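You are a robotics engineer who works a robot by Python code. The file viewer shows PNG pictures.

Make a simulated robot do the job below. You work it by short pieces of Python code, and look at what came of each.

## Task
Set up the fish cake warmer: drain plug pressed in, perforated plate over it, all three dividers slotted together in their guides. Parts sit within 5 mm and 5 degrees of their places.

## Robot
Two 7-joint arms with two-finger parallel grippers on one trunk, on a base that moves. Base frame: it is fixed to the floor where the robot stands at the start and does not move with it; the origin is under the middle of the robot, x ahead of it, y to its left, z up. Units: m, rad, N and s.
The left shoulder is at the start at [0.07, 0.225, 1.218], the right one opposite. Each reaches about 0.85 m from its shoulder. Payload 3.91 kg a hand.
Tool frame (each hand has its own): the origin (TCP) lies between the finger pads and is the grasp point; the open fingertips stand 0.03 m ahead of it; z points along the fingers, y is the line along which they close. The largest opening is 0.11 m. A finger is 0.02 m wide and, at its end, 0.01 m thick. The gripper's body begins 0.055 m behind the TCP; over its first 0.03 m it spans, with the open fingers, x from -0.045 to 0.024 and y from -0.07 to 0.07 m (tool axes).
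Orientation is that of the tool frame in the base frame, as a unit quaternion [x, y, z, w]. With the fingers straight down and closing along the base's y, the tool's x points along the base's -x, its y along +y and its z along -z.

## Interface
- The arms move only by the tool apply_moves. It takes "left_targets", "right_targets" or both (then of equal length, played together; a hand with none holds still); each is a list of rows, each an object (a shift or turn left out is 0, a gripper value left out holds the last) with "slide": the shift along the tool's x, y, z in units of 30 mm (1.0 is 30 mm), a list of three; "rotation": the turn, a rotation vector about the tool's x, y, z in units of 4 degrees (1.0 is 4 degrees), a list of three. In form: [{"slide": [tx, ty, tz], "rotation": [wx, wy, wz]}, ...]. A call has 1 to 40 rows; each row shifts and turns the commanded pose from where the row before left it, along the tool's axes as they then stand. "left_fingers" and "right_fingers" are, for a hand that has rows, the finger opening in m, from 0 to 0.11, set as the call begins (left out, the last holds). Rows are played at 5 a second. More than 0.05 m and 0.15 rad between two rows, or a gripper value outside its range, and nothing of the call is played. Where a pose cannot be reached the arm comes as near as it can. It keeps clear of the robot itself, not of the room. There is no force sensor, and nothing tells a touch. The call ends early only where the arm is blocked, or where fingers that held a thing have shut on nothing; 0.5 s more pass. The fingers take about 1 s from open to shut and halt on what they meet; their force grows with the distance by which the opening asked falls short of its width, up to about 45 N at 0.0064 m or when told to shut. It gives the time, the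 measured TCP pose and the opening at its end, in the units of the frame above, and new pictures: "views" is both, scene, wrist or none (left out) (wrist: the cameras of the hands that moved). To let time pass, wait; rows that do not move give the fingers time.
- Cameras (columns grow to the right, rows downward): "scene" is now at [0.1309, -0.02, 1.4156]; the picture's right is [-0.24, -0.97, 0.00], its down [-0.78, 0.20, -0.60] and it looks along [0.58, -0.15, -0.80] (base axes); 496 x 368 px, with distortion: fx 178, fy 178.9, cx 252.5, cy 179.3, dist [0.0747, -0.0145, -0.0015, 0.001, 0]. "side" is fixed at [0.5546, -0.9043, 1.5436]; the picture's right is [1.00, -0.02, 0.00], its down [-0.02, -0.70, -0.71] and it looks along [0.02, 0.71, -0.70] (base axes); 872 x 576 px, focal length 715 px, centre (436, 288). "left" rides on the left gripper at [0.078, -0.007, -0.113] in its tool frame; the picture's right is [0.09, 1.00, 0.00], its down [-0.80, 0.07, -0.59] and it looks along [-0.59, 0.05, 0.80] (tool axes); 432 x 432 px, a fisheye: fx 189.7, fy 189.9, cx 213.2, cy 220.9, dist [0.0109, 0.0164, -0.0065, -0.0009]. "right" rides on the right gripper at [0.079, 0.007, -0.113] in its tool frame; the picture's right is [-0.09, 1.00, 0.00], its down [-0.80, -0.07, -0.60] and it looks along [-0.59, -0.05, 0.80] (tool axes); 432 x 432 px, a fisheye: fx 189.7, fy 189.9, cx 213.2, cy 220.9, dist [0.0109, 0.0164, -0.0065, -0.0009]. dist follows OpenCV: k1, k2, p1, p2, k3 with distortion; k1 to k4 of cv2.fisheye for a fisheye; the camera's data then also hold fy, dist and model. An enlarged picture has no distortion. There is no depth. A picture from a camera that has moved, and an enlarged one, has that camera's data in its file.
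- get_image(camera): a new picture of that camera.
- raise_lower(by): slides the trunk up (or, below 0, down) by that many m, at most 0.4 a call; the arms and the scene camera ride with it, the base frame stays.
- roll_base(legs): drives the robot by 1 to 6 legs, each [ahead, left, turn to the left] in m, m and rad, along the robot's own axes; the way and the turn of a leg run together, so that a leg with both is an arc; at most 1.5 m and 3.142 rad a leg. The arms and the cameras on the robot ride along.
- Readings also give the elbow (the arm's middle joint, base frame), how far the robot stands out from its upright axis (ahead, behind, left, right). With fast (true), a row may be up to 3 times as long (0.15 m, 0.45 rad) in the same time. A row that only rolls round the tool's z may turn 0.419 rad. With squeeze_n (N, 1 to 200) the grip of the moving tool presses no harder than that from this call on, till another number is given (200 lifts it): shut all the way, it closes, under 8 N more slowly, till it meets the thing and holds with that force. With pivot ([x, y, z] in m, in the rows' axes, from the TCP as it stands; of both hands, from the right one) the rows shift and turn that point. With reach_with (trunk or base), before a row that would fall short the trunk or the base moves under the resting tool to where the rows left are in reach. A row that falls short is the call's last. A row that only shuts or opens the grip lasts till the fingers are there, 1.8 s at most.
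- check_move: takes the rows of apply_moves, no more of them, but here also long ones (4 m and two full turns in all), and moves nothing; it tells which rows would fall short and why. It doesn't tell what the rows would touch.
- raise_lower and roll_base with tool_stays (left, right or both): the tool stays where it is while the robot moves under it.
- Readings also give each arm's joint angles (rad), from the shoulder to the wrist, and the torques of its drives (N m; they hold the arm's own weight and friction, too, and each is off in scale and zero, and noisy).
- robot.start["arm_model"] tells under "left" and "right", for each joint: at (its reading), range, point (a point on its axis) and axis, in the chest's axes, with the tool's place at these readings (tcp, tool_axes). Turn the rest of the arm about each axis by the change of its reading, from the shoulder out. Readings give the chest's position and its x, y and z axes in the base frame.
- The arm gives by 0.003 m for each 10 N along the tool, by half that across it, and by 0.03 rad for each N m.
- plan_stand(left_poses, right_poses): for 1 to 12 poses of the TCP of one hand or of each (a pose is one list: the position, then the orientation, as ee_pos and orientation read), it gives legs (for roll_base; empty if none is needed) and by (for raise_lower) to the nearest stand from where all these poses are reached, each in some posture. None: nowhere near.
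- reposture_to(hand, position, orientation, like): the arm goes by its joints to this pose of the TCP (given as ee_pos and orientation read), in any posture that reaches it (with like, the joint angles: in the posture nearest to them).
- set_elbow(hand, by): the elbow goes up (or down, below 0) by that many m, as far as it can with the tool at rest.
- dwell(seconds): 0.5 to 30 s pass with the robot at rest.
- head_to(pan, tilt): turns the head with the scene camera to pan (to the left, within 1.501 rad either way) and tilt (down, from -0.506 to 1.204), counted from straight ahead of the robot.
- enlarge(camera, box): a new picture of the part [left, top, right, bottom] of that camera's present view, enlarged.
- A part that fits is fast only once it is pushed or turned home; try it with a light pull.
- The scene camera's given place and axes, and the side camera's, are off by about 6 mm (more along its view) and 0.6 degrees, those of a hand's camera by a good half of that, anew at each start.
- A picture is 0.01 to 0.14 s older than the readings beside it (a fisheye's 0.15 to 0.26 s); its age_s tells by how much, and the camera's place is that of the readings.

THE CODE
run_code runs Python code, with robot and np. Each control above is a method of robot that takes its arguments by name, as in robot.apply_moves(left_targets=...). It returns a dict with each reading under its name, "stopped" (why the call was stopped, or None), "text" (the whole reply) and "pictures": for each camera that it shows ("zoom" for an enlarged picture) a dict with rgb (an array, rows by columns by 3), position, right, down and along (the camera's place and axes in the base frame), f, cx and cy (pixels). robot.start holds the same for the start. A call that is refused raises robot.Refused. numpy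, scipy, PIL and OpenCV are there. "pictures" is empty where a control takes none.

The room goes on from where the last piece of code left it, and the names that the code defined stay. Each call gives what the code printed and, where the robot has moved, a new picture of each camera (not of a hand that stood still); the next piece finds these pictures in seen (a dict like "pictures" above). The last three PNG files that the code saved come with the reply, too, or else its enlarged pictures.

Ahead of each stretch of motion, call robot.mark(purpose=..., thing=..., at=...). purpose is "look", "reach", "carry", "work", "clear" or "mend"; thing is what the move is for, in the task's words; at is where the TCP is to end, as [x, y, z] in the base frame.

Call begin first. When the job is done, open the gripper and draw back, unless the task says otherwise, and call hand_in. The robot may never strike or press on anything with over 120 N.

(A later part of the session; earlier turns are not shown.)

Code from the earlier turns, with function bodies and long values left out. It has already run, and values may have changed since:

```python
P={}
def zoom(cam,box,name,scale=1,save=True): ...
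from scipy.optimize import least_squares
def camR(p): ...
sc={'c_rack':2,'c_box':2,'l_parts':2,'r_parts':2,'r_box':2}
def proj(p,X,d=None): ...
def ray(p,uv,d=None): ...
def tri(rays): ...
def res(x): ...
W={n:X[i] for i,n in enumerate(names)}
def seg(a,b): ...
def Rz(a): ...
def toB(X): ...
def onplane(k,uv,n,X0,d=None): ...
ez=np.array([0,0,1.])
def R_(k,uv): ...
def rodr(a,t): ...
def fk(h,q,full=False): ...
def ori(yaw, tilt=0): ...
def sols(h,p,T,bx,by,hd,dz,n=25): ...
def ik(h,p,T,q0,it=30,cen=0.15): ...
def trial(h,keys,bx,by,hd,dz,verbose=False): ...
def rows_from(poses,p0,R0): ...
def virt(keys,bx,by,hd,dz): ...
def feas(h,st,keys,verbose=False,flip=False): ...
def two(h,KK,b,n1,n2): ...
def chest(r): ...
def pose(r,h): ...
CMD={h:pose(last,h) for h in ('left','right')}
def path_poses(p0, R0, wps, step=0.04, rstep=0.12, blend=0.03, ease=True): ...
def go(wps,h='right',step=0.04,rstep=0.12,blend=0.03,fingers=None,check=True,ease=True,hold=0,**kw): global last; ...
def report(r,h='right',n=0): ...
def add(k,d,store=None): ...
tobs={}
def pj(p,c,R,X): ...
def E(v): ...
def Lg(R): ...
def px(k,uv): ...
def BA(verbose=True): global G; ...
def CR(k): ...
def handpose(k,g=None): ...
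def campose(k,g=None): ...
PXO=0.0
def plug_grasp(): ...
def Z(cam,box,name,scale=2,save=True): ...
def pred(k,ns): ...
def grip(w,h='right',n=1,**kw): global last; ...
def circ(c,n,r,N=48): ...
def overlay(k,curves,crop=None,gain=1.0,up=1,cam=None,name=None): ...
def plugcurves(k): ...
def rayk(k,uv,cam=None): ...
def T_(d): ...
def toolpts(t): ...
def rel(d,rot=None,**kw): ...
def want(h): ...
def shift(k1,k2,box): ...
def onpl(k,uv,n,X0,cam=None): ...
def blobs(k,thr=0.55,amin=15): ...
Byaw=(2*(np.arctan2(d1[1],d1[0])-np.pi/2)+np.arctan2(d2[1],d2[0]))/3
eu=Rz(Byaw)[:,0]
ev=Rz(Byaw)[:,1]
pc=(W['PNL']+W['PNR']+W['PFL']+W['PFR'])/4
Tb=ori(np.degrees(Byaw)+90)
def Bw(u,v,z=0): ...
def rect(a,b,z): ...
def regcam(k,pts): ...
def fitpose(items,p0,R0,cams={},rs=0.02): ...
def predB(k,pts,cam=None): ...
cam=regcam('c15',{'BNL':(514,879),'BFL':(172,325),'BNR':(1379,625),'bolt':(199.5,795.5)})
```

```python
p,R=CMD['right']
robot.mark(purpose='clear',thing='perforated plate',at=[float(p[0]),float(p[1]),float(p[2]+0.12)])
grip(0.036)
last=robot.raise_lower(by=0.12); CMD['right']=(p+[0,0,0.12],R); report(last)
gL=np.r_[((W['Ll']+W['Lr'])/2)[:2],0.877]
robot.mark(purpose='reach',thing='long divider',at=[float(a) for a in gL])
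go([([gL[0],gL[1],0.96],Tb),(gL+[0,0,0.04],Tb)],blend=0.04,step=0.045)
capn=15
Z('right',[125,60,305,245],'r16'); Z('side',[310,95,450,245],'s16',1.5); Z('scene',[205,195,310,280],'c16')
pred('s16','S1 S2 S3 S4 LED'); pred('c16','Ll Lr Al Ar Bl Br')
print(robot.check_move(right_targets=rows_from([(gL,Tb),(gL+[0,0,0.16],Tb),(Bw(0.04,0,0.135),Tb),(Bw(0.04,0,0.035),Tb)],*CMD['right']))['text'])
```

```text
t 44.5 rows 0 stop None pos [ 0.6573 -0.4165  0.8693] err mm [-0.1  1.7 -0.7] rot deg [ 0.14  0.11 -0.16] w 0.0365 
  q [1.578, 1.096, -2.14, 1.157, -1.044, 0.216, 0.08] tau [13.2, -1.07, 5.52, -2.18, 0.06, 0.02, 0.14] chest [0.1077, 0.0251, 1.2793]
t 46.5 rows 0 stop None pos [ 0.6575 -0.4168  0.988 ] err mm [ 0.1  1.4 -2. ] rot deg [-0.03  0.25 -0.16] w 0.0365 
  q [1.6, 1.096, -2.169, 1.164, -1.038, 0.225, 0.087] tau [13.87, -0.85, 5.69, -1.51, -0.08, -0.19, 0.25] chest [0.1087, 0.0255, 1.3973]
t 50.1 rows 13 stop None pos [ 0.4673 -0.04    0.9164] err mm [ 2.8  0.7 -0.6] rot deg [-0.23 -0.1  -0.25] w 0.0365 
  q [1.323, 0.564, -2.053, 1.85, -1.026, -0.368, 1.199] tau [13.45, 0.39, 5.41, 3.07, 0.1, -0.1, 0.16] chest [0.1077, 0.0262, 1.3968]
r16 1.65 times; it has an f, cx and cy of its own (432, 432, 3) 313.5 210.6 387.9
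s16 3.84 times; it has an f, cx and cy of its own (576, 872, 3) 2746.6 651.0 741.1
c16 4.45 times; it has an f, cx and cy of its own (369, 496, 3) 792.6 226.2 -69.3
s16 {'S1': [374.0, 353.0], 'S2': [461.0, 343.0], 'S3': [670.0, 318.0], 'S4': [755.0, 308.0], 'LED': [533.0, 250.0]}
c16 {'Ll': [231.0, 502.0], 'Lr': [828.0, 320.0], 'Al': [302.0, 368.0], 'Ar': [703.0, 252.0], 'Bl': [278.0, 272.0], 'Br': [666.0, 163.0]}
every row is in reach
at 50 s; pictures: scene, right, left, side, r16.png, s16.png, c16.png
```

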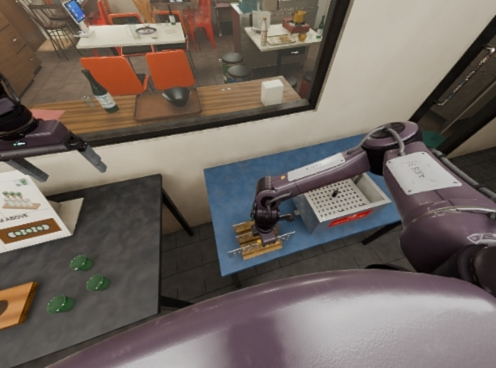

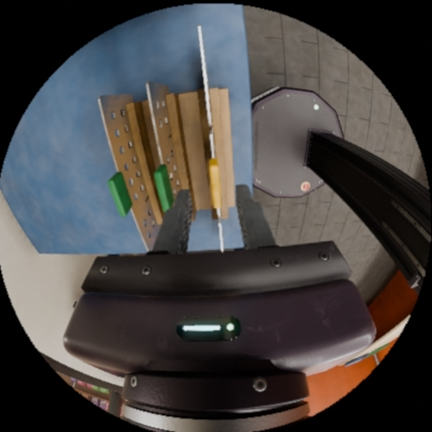

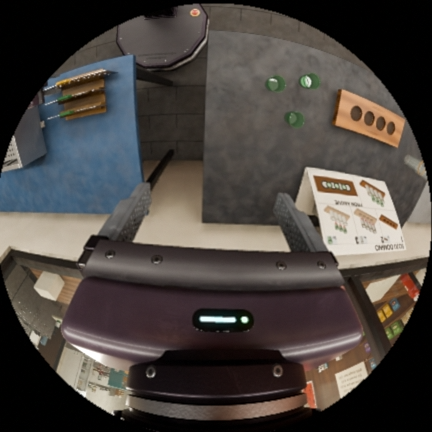

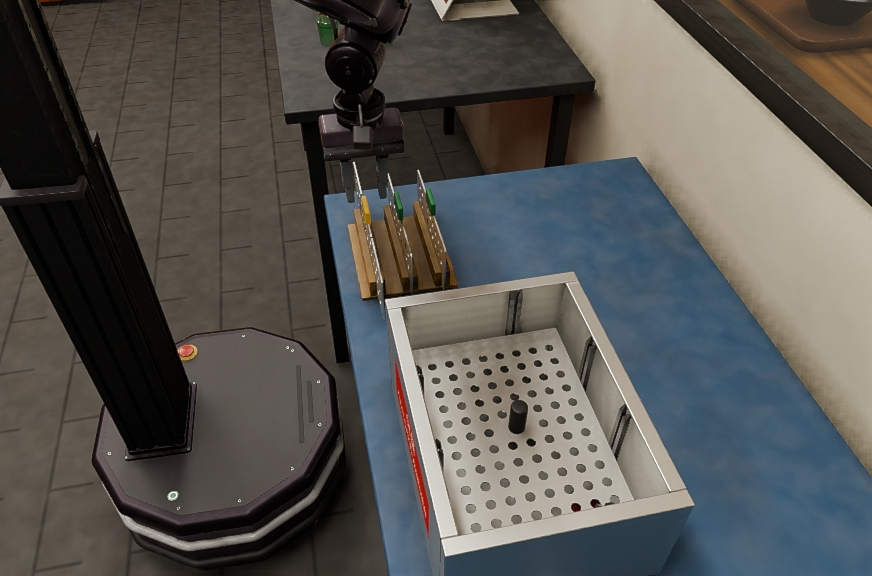

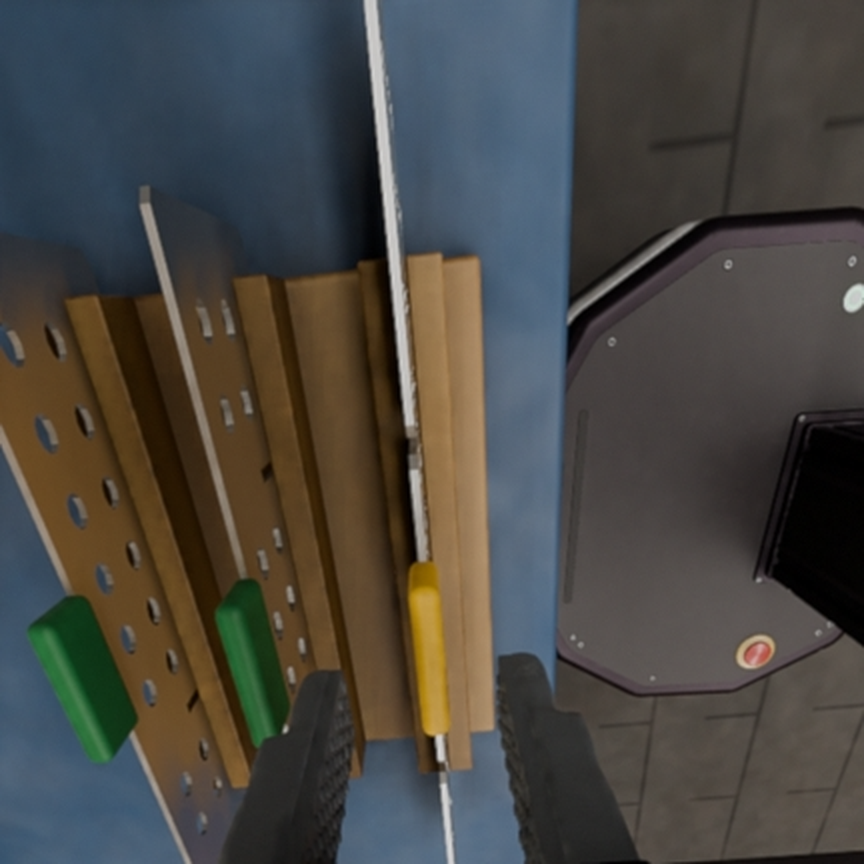

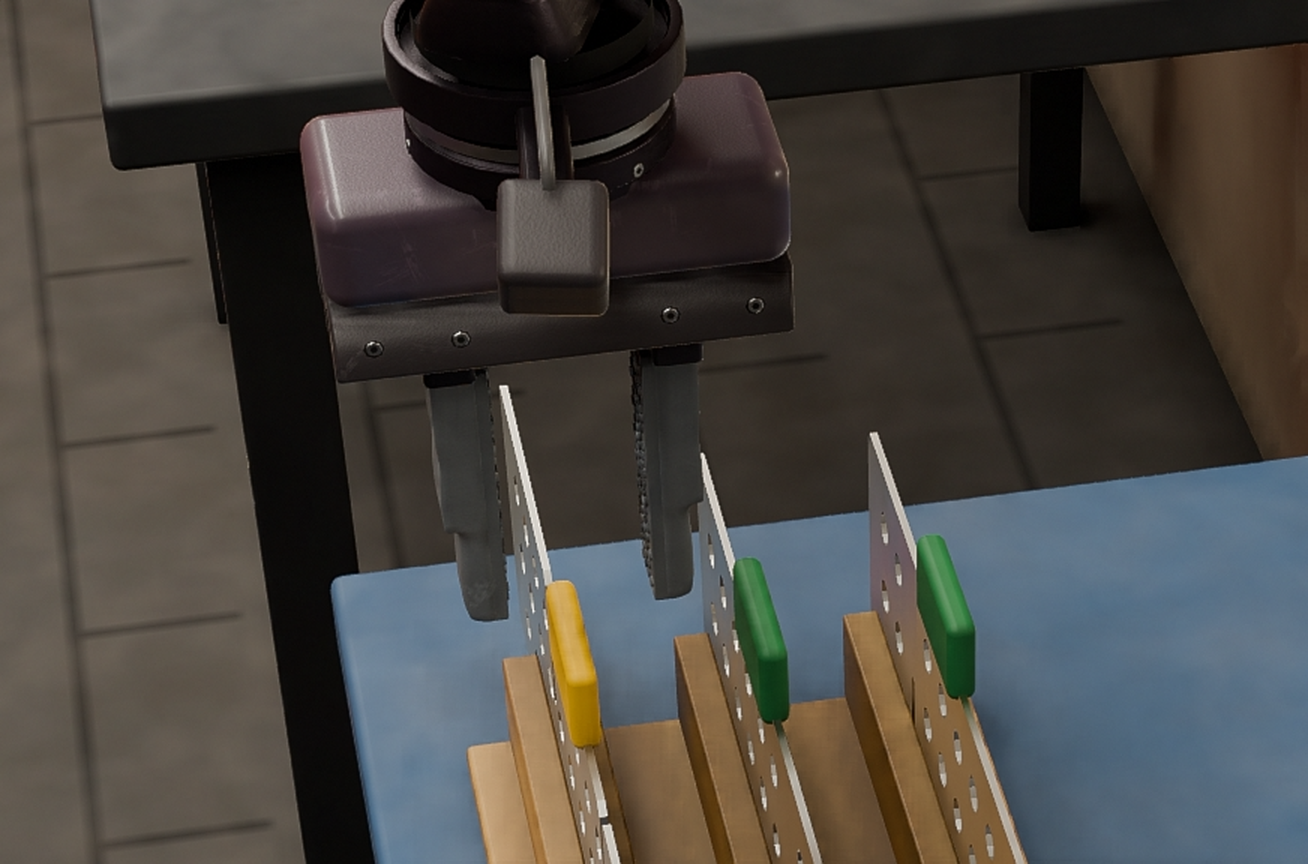

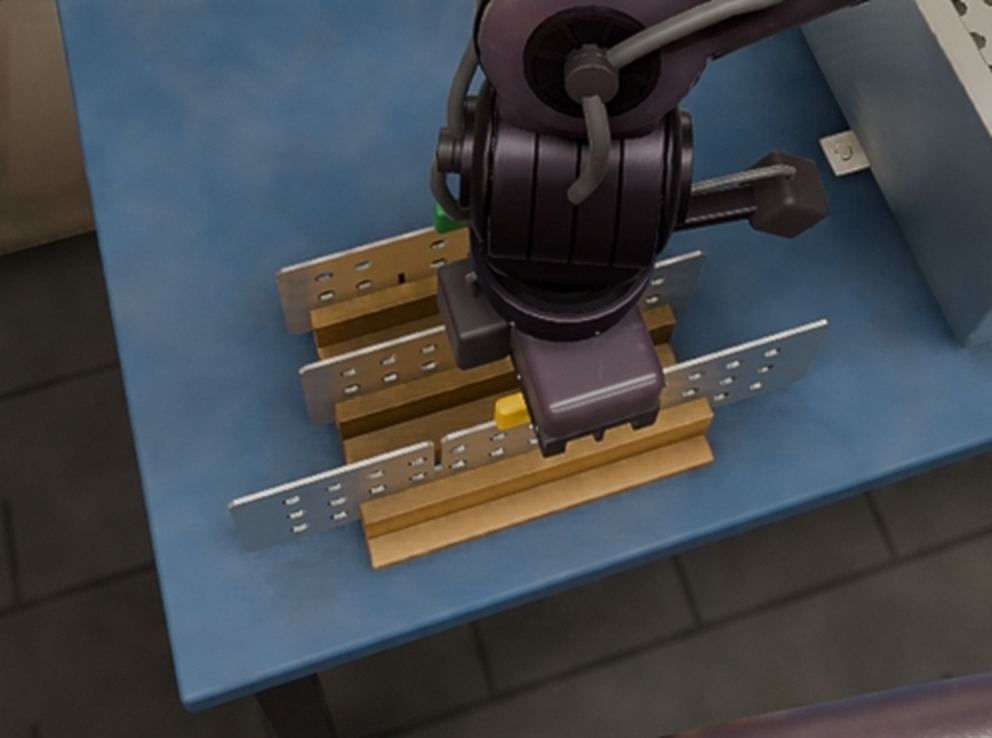

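```python
add('s16',{'S1':(374,348),'S2':(461,338.5),'S3':(670,315),'S4':(755.5,305)},tobs)
add('r16',{'Ar':(145,194)})
def sidehand(k,pts,cams={}):
    # hand pose from readings, corrected by tool points seen in fixed cameras
    p0,R0=handpose(k); tp=toolpts(G['t'])
    def res(d):
        r=[]
        for kk,n,uv in pts:
            c,R=cams.get(kk) or campose(kk); Y=p0+d[:3]+E(d[3:])@R0@np.array(tp[n])
            r+=list((pj(P[kk],c,R,Y)[0]-px(kk,uv))*((Y-c)@R[:,2])/P[kk]['f']/0.0003)
        return np.r_[r,d[:3]/0.0007,d[3:]/0.0015]
    s=least_squares(res,np.zeros(6),x_scale=0.001); return p0+s.x[:3],E(s.x[3:])@R0
p,T=sidehand('s16',[('s16',n,tobs[n]['s16']) for n in ('S1','S2','S3','S4')])
print(p,p-CMD['right'][0],np.degrees(Lg(T@Tb.T)))
cam=(p+T@G['M'][0],T@G['M'][1])
for uv,z in [((371,5),0.8542),((411,425),0.8542),((450,858),0.8542),((425,590),0.879),((436,730),0.879)]: print(T.T@(onpl('r16',uv,ez,np.array([0,0,z]),cam)-p))
print(T.T@(W['Ll']-p),T.T@(W['Lr']-p))
off=p-CMD['right'][0]
CMD['right']=(CMD['right'][0]+0.85*off,CMD['right'][1])
go([(gL,ori(np.degrees(Byaw)+90.1))],step=0.025)
capn=16
Z('right',[125,60,305,245],'r17'); Z('side',[310,115,450,265],'s17',1.5)
```

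```text
[ 0.4671 -0.0392  0.9168] [ 0.0026  0.0015 -0.0002] [-0.222  -0.0136 -0.1779]
[0.1234 0.0019 0.0631]
[0.056  0.0023 0.0628]
[-0.0907  0.0022  0.0623]
[0.0236 0.0026 0.0379]
[-0.0167  0.0022  0.0377]
[-0.1457  0.0032  0.0629] [0.1471 0.0023 0.0642]
t 51.2 rows 4 stop None pos [ 0.4649 -0.04    0.8767] err mm [ 0.4  0.7 -0.3] rot deg [-0.32 -0.03 -0.1 ] w 0.0365 
  q [1.239, 0.527, -2.082, 1.744, -0.941, -0.394, 1.126] tau [12.99, 0.44, 5.16, 2.93, 0.05, -0.11, 0.19] chest [0.1076, 0.0263, 1.3968]
r17 1.65 times; it has an f, cx and cy of its own (432, 432, 3) 313.5 210.6 387.9
s17 3.84 times; it has an f, cx and cy of its own (576, 872, 3) 2746.6 651.0 664.3
at 51 s; pictures: scene, right, side, r17.png, s17.png
```

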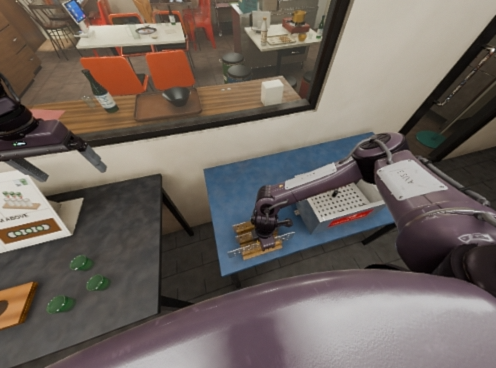

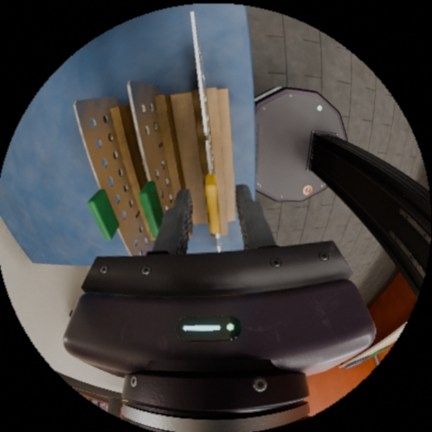

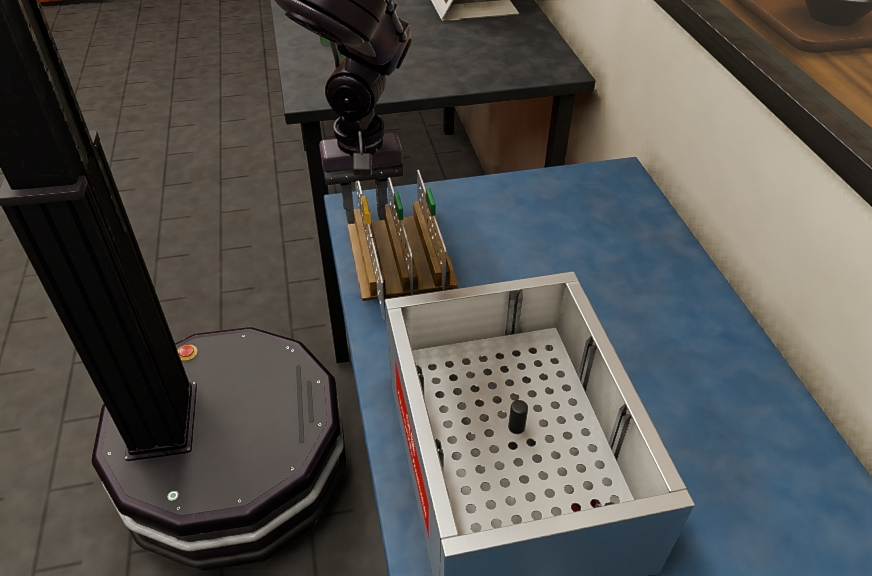

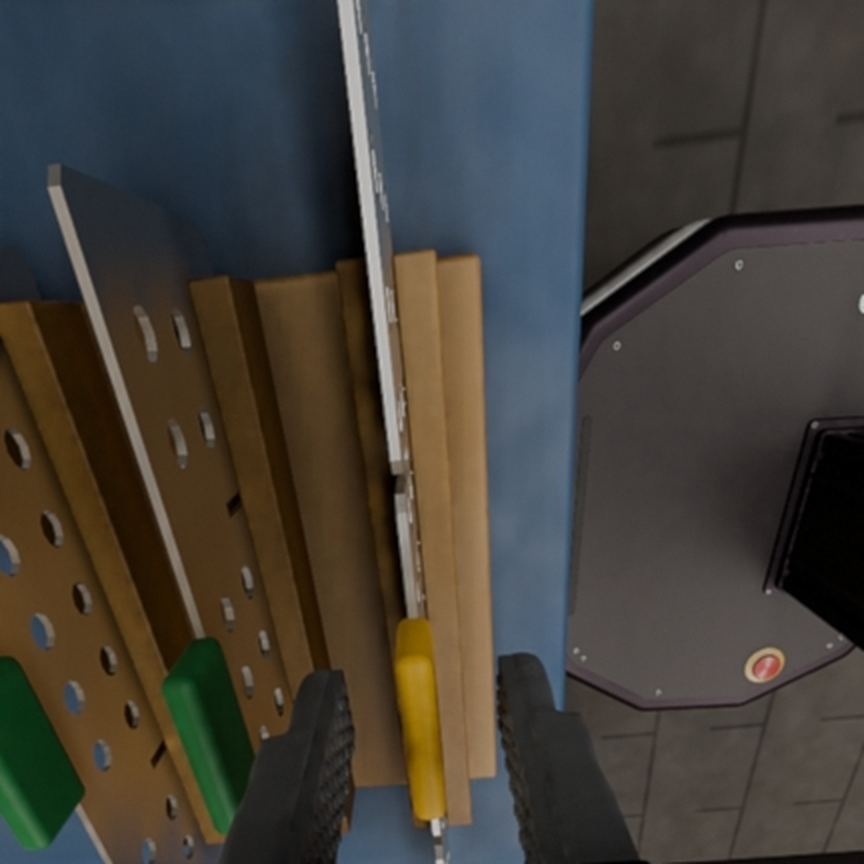

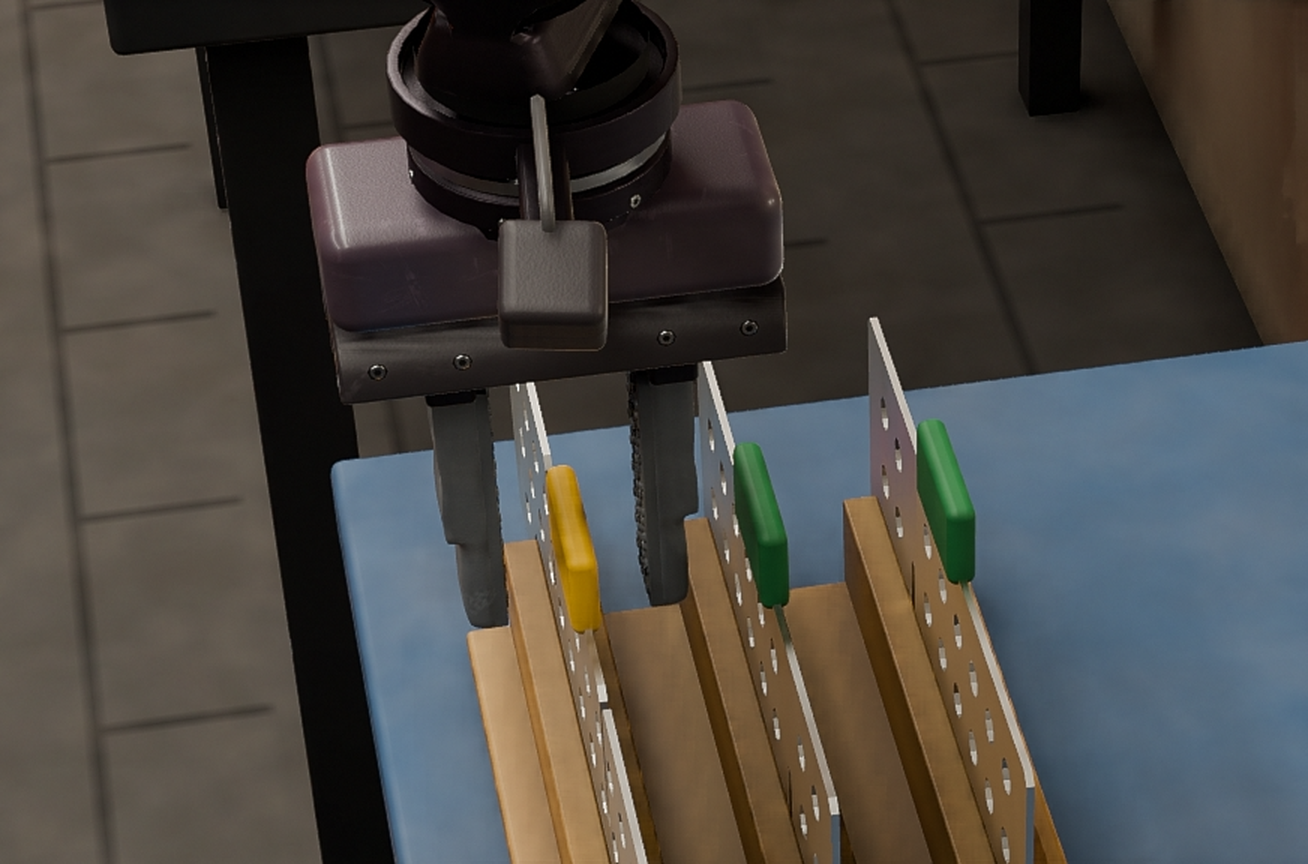

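```python
grip(0.0)
if 0.003<last['right_gripper_width']<0.012:
    robot.mark(purpose='carry',thing='long divider',at=[float(a) for a in Bw(0.04,0,0.036)])
    p0,R0=CMD['right']
    go([([p0[0],p0[1],1.045],R0),(Bw(0.04,0,0.134),R0),(Bw(0.04,0,0.122),R0)],blend=0.03,step=0.035)
    capn=17
    Z('right',[150,10,275,245],'r18',2,False); Z('side',[440,200,710,540],'s18',2,False); Z('scene',[295,140,405,235],'c18',3,False)
    def divL(z): return [Bw(0.04,0.147,z),Bw(0.04,0.147,z+0.086),Bw(0.04,-0.147,z+0.086),Bw(0.04,-0.147,z),Bw(0.04,0.147,z)]
    for k in ('r18','s18','c18'): overlay(k,[(rect(0.123,0.167,0),(255,255,0))] if k[0]=='c' else [])
    for k in ('s18','c18'): predB(k,[(.04,.147,.013),(.04,.147,.099),(.04,-.147,.099),(.04,-.147,.013)])
```

```text
t 52.2 rows 0 stop None pos [ 0.4637 -0.0409  0.876 ] err mm [-0.8 -0.2 -1. ] rot deg [-0.32 -0.03 -0.1 ] w 0.0074 
  q [1.239, 0.527, -2.082, 1.74, -0.939, -0.394, 1.124] tau [13.0, -0.59, 5.35, 2.85, -0.04, -0.03, 0.18] chest [0.1076, 0.0262, 1.3968]
t 57.3 rows 20 stop None pos [ 0.6945 -0.4106  1.0327] err mm [-1.3 -0.8 -0.4] rot deg [-0.16 -0.02 -0.1 ] w 0.0074 
  q [1.632, 1.011, -2.093, 1.033, -1.173, 0.258, 0.028] tau [17.44, -0.57, 6.38, -2.58, -0.04, -0.02, 0.15] chest [0.1094, 0.0252, 1.3963]
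r18 0.53 times; it has an f, cx and cy of its own (432, 432, 3) 100.7 215.8 215.8
s18 1.69 times; it has an f, cx and cy of its own (576, 872, 3) 1211.7 200.5 149.1
c18 3.94 times; it has an f, cx and cy of its own (369, 496, 3) 701.6 -122.3 152.5
s18 [((0.04, 0.147, 0.013), [676.8, 285.6]), ((0.04, 0.147, 0.099), [697.7, 103.8]), ((0.04, -0.147, 0.099), [1040.9, 828.1]), ((0.04, -0.147, 0.013), [983.3, 1000.6])]
c18 [((0.04, 0.147, 0.013), [264.5, 547.3]), ((0.04, 0.147, 0.099), [323.6, 410.3]), ((0.04, -0.147, 0.099), [1022.0, 236.0]), ((0.04, -0.147, 0.013), [910.9, 378.7])]
at 57 s; pictures: scene, right, side, r18_o.png, s18_o.png, c18_o.png
```

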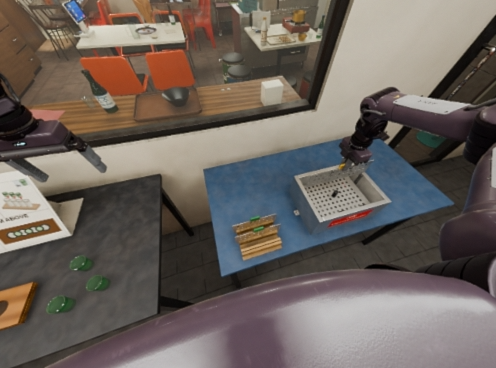

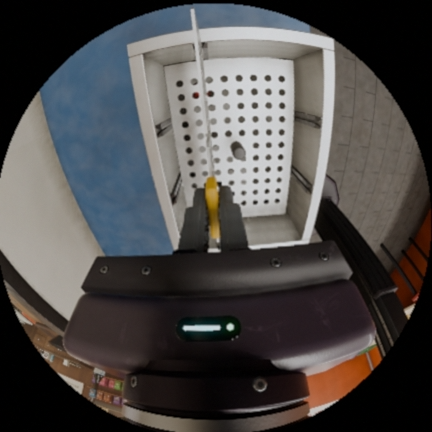

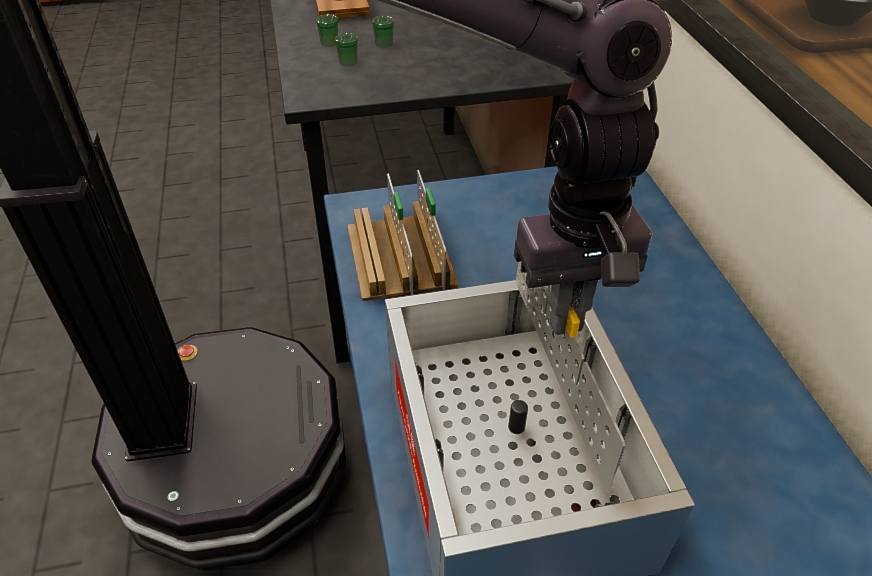

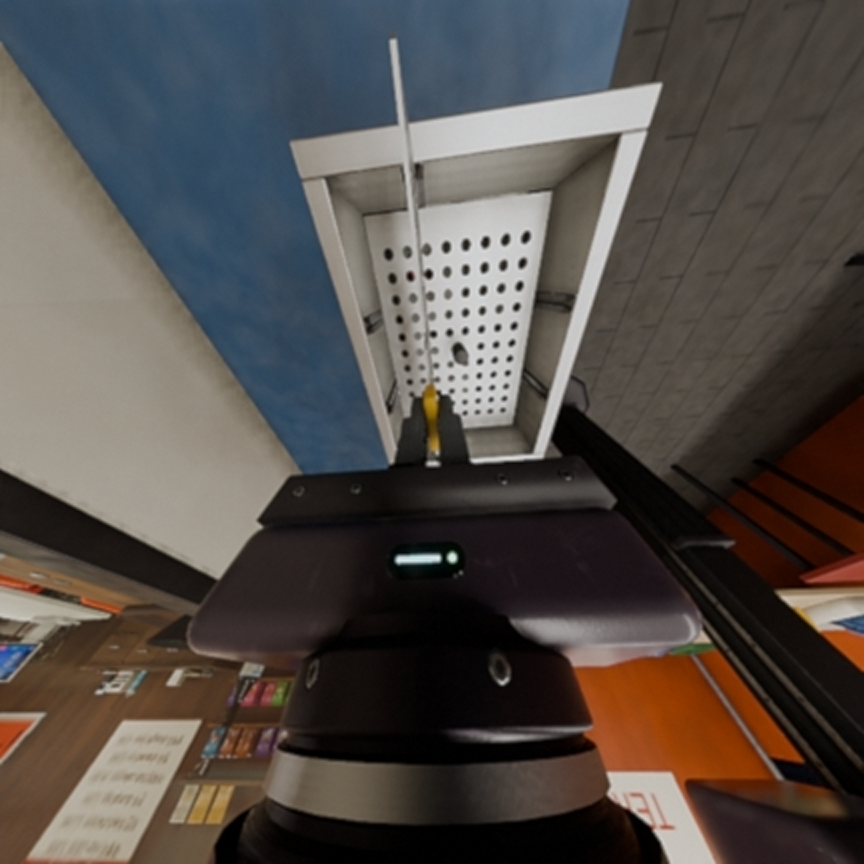

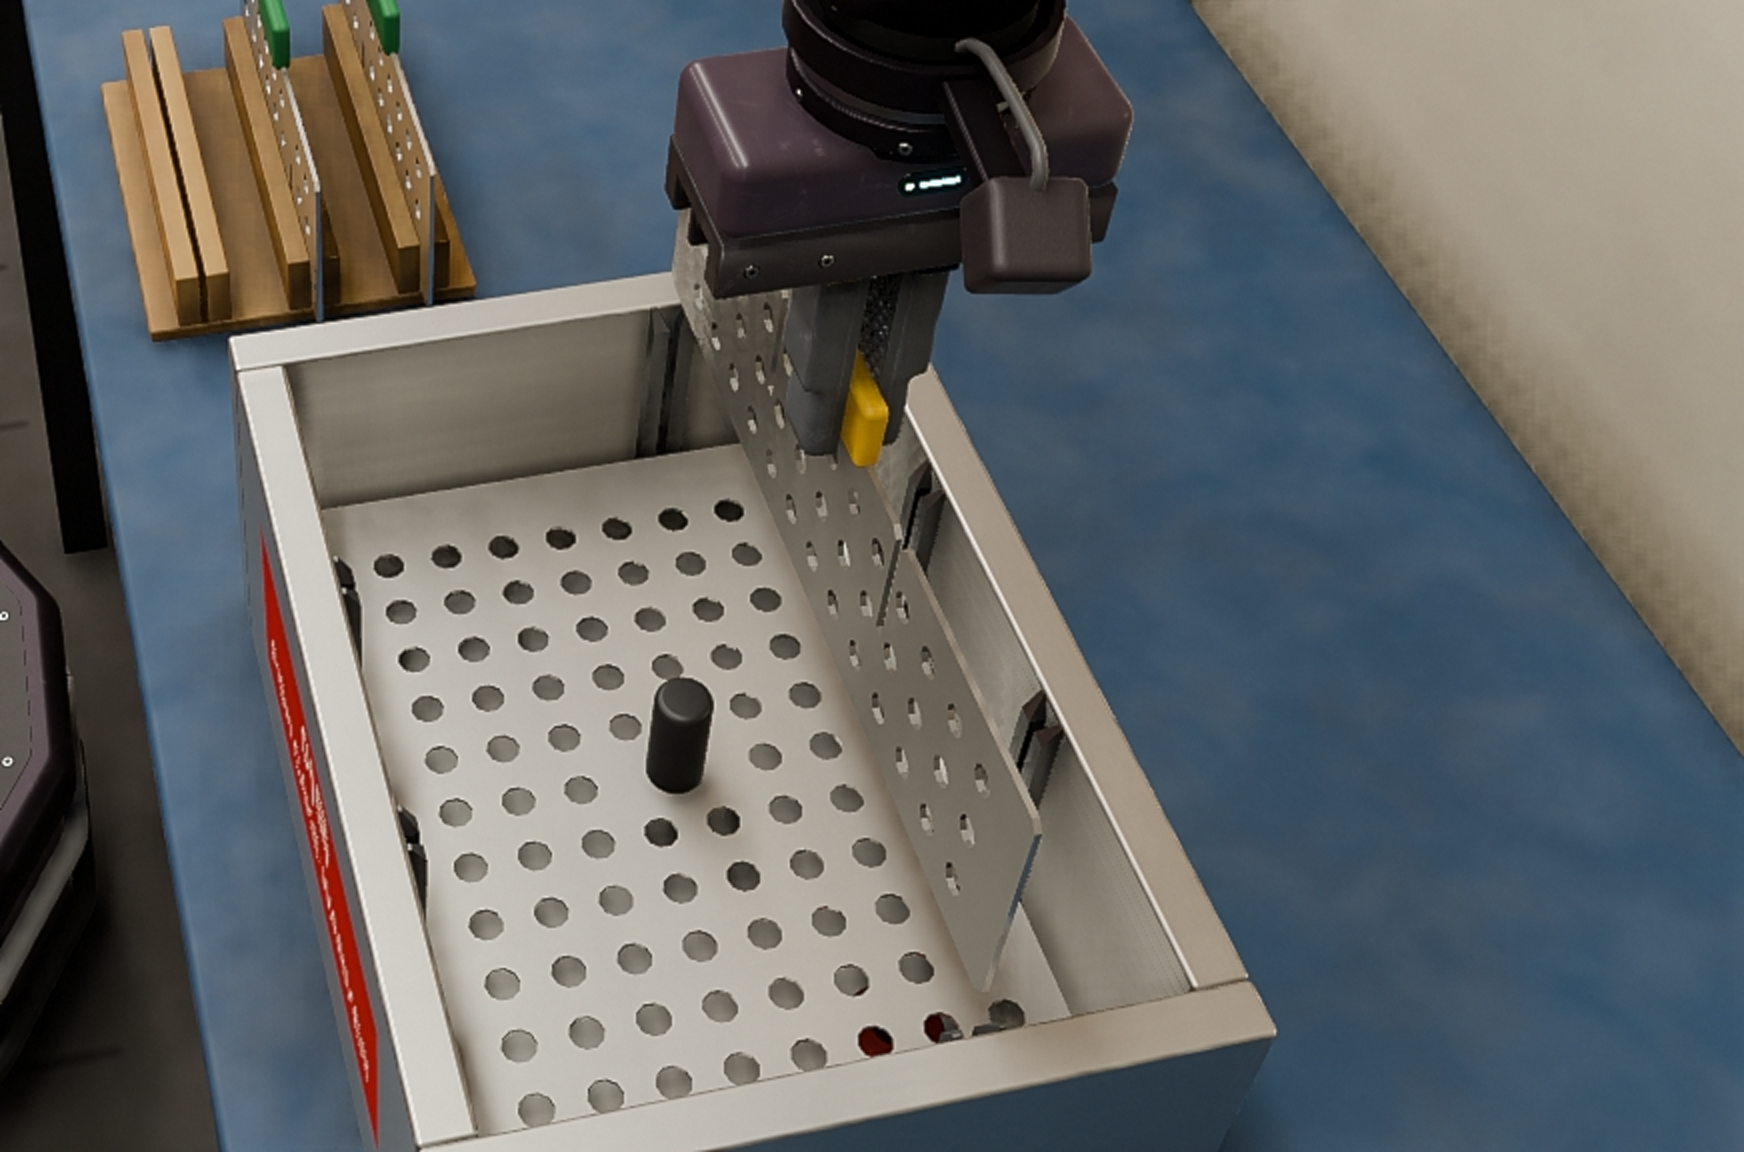

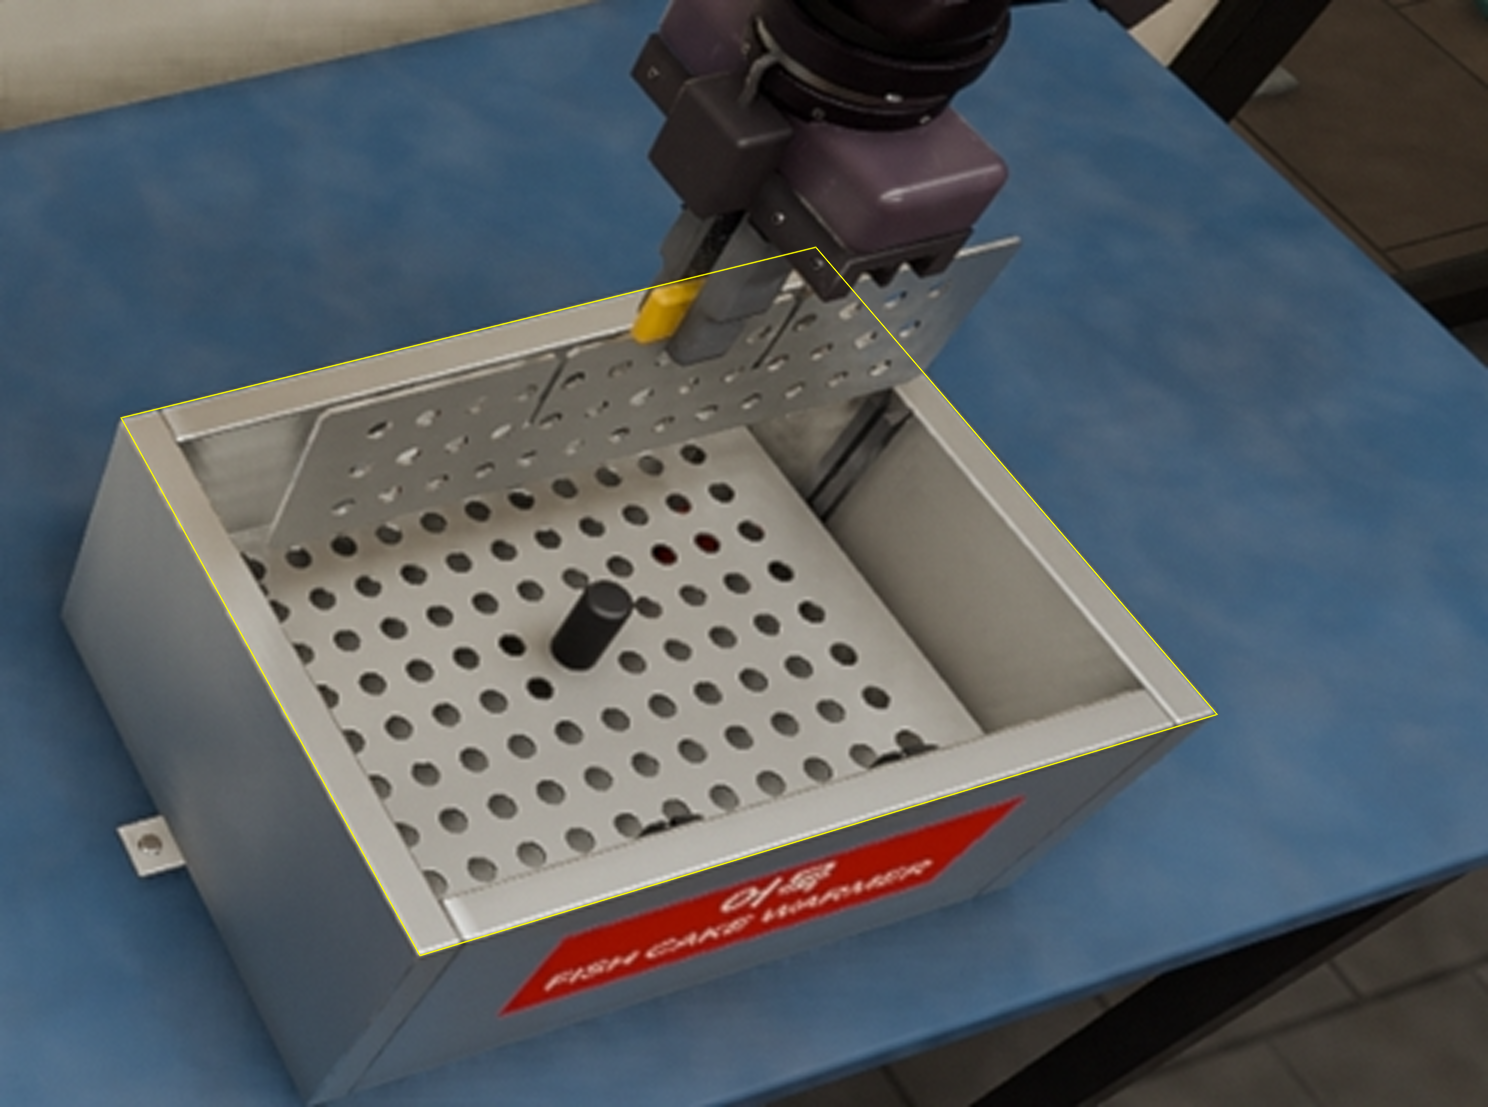

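```python
Z('side',[480,250,570,330],'s18a',1.3,False); Z('side',[560,430,660,520],'s18b',1.3,False); Z('scene',[297,145,378,195],'c18a',3,False)
def divpts(L,H=0.080,c=0.002,cb=0.002): return [(L,-H+cb),(L,-c),(L-c,0),(-L+c,0),(-L,-c),(-L,-H+cb),(-L+cb,-H),(L-cb,-H),(L,-H+cb)]
def divL(zt,du=0,dv=0): return [Bw(0.04+du,a+dv,zt+b) for a,b in divpts(0.147)]
for k in ('s18a','s18b','c18a'): overlay(k,[(divL(0.0985,-0.0012),(0,255,0))])
```

```text
s18a 7.20 times; it has an f, cx and cy of its own (576, 872, 3) 5149.8 -204.8 273.6
s18b 6.40 times; it has an f, cx and cy of its own (576, 872, 3) 4577.6 -677.6 -908.8
c18a 6.42 times; it has an f, cx and cy of its own (369, 496, 3) 1142.7 -283.3 243.0
at 57 s; pictures: s18a_o.png, s18b_o.png, c18a_o.png
```

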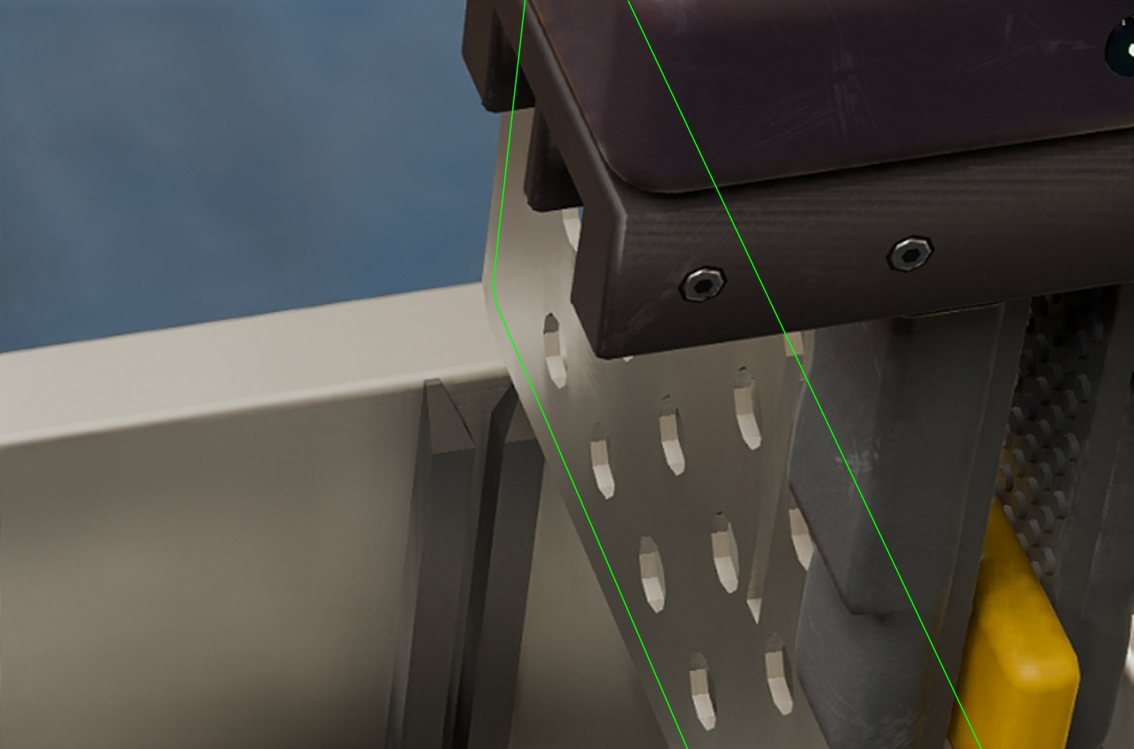

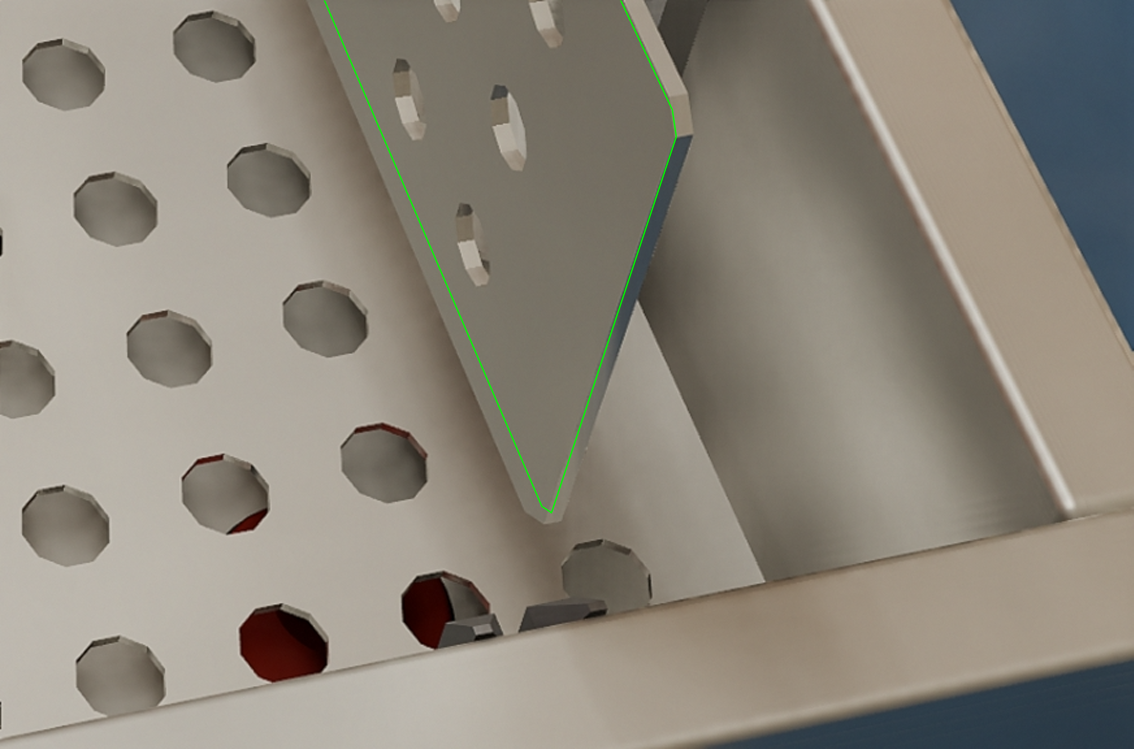

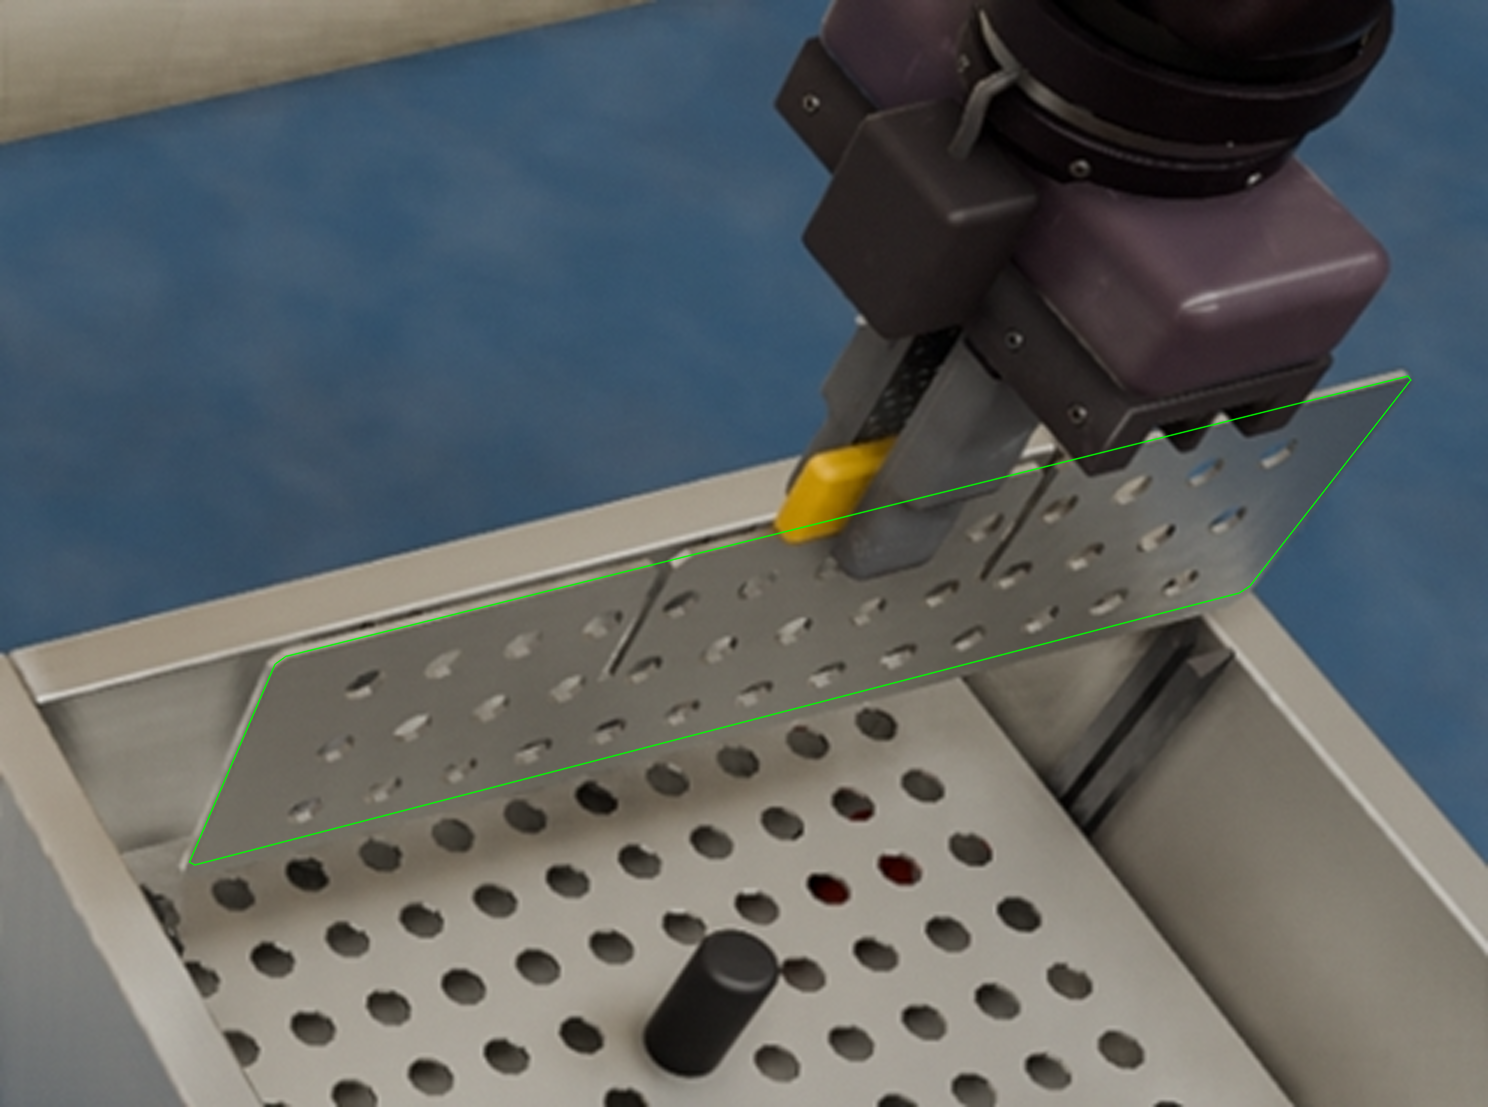

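```python
rel(0.0006*eu-0.0002*ev+[0,0,-0.032],rot=[0,0,-0.15],step=0.01)
capn=18
Z('side',[480,270,570,350],'s19a',1.3,False); Z('side',[560,440,660,530],'s19b',1.3,False); Z('scene',[297,145,378,195],'c19a',3,False)
def divL(zt,du=0,dv=0): return [Bw(0.04+du,a+dv,zt+b) for a,b in divpts(0.147,0.085,0.003,0.004)]
for k in ('s19a','s19b','c19a'): overlay(k,[(divL(0.0985-0.032,-0.0012),(0,255,0))])
```

```text
t 58.6 rows 5 stop None pos [ 0.6946 -0.4094  1.    ] err mm [-1.8  0.5 -1.1] rot deg [-0.16 -0.02  0.05] w 0.0074 
  q [1.58, 0.969, -2.152, 0.993, -1.075, 0.3, 0.061] tau [17.62, -0.14, 5.36, -3.09, -0.09, -0.17, 0.19] chest [0.1098, 0.0245, 1.3971]
s19a 7.20 times; it has an f, cx and cy of its own (576, 872, 3) 5149.8 -204.8 129.6
s19b 6.40 times; it has an f, cx and cy of its own (576, 872, 3) 4577.6 -677.6 -972.8
c19a 6.42 times; it has an f, cx and cy of its own (369, 496, 3) 1142.7 -283.3 243.0
at 59 s; pictures: scene, right, side, s19a_o.png, s19b_o.png, c19a_o.png
```

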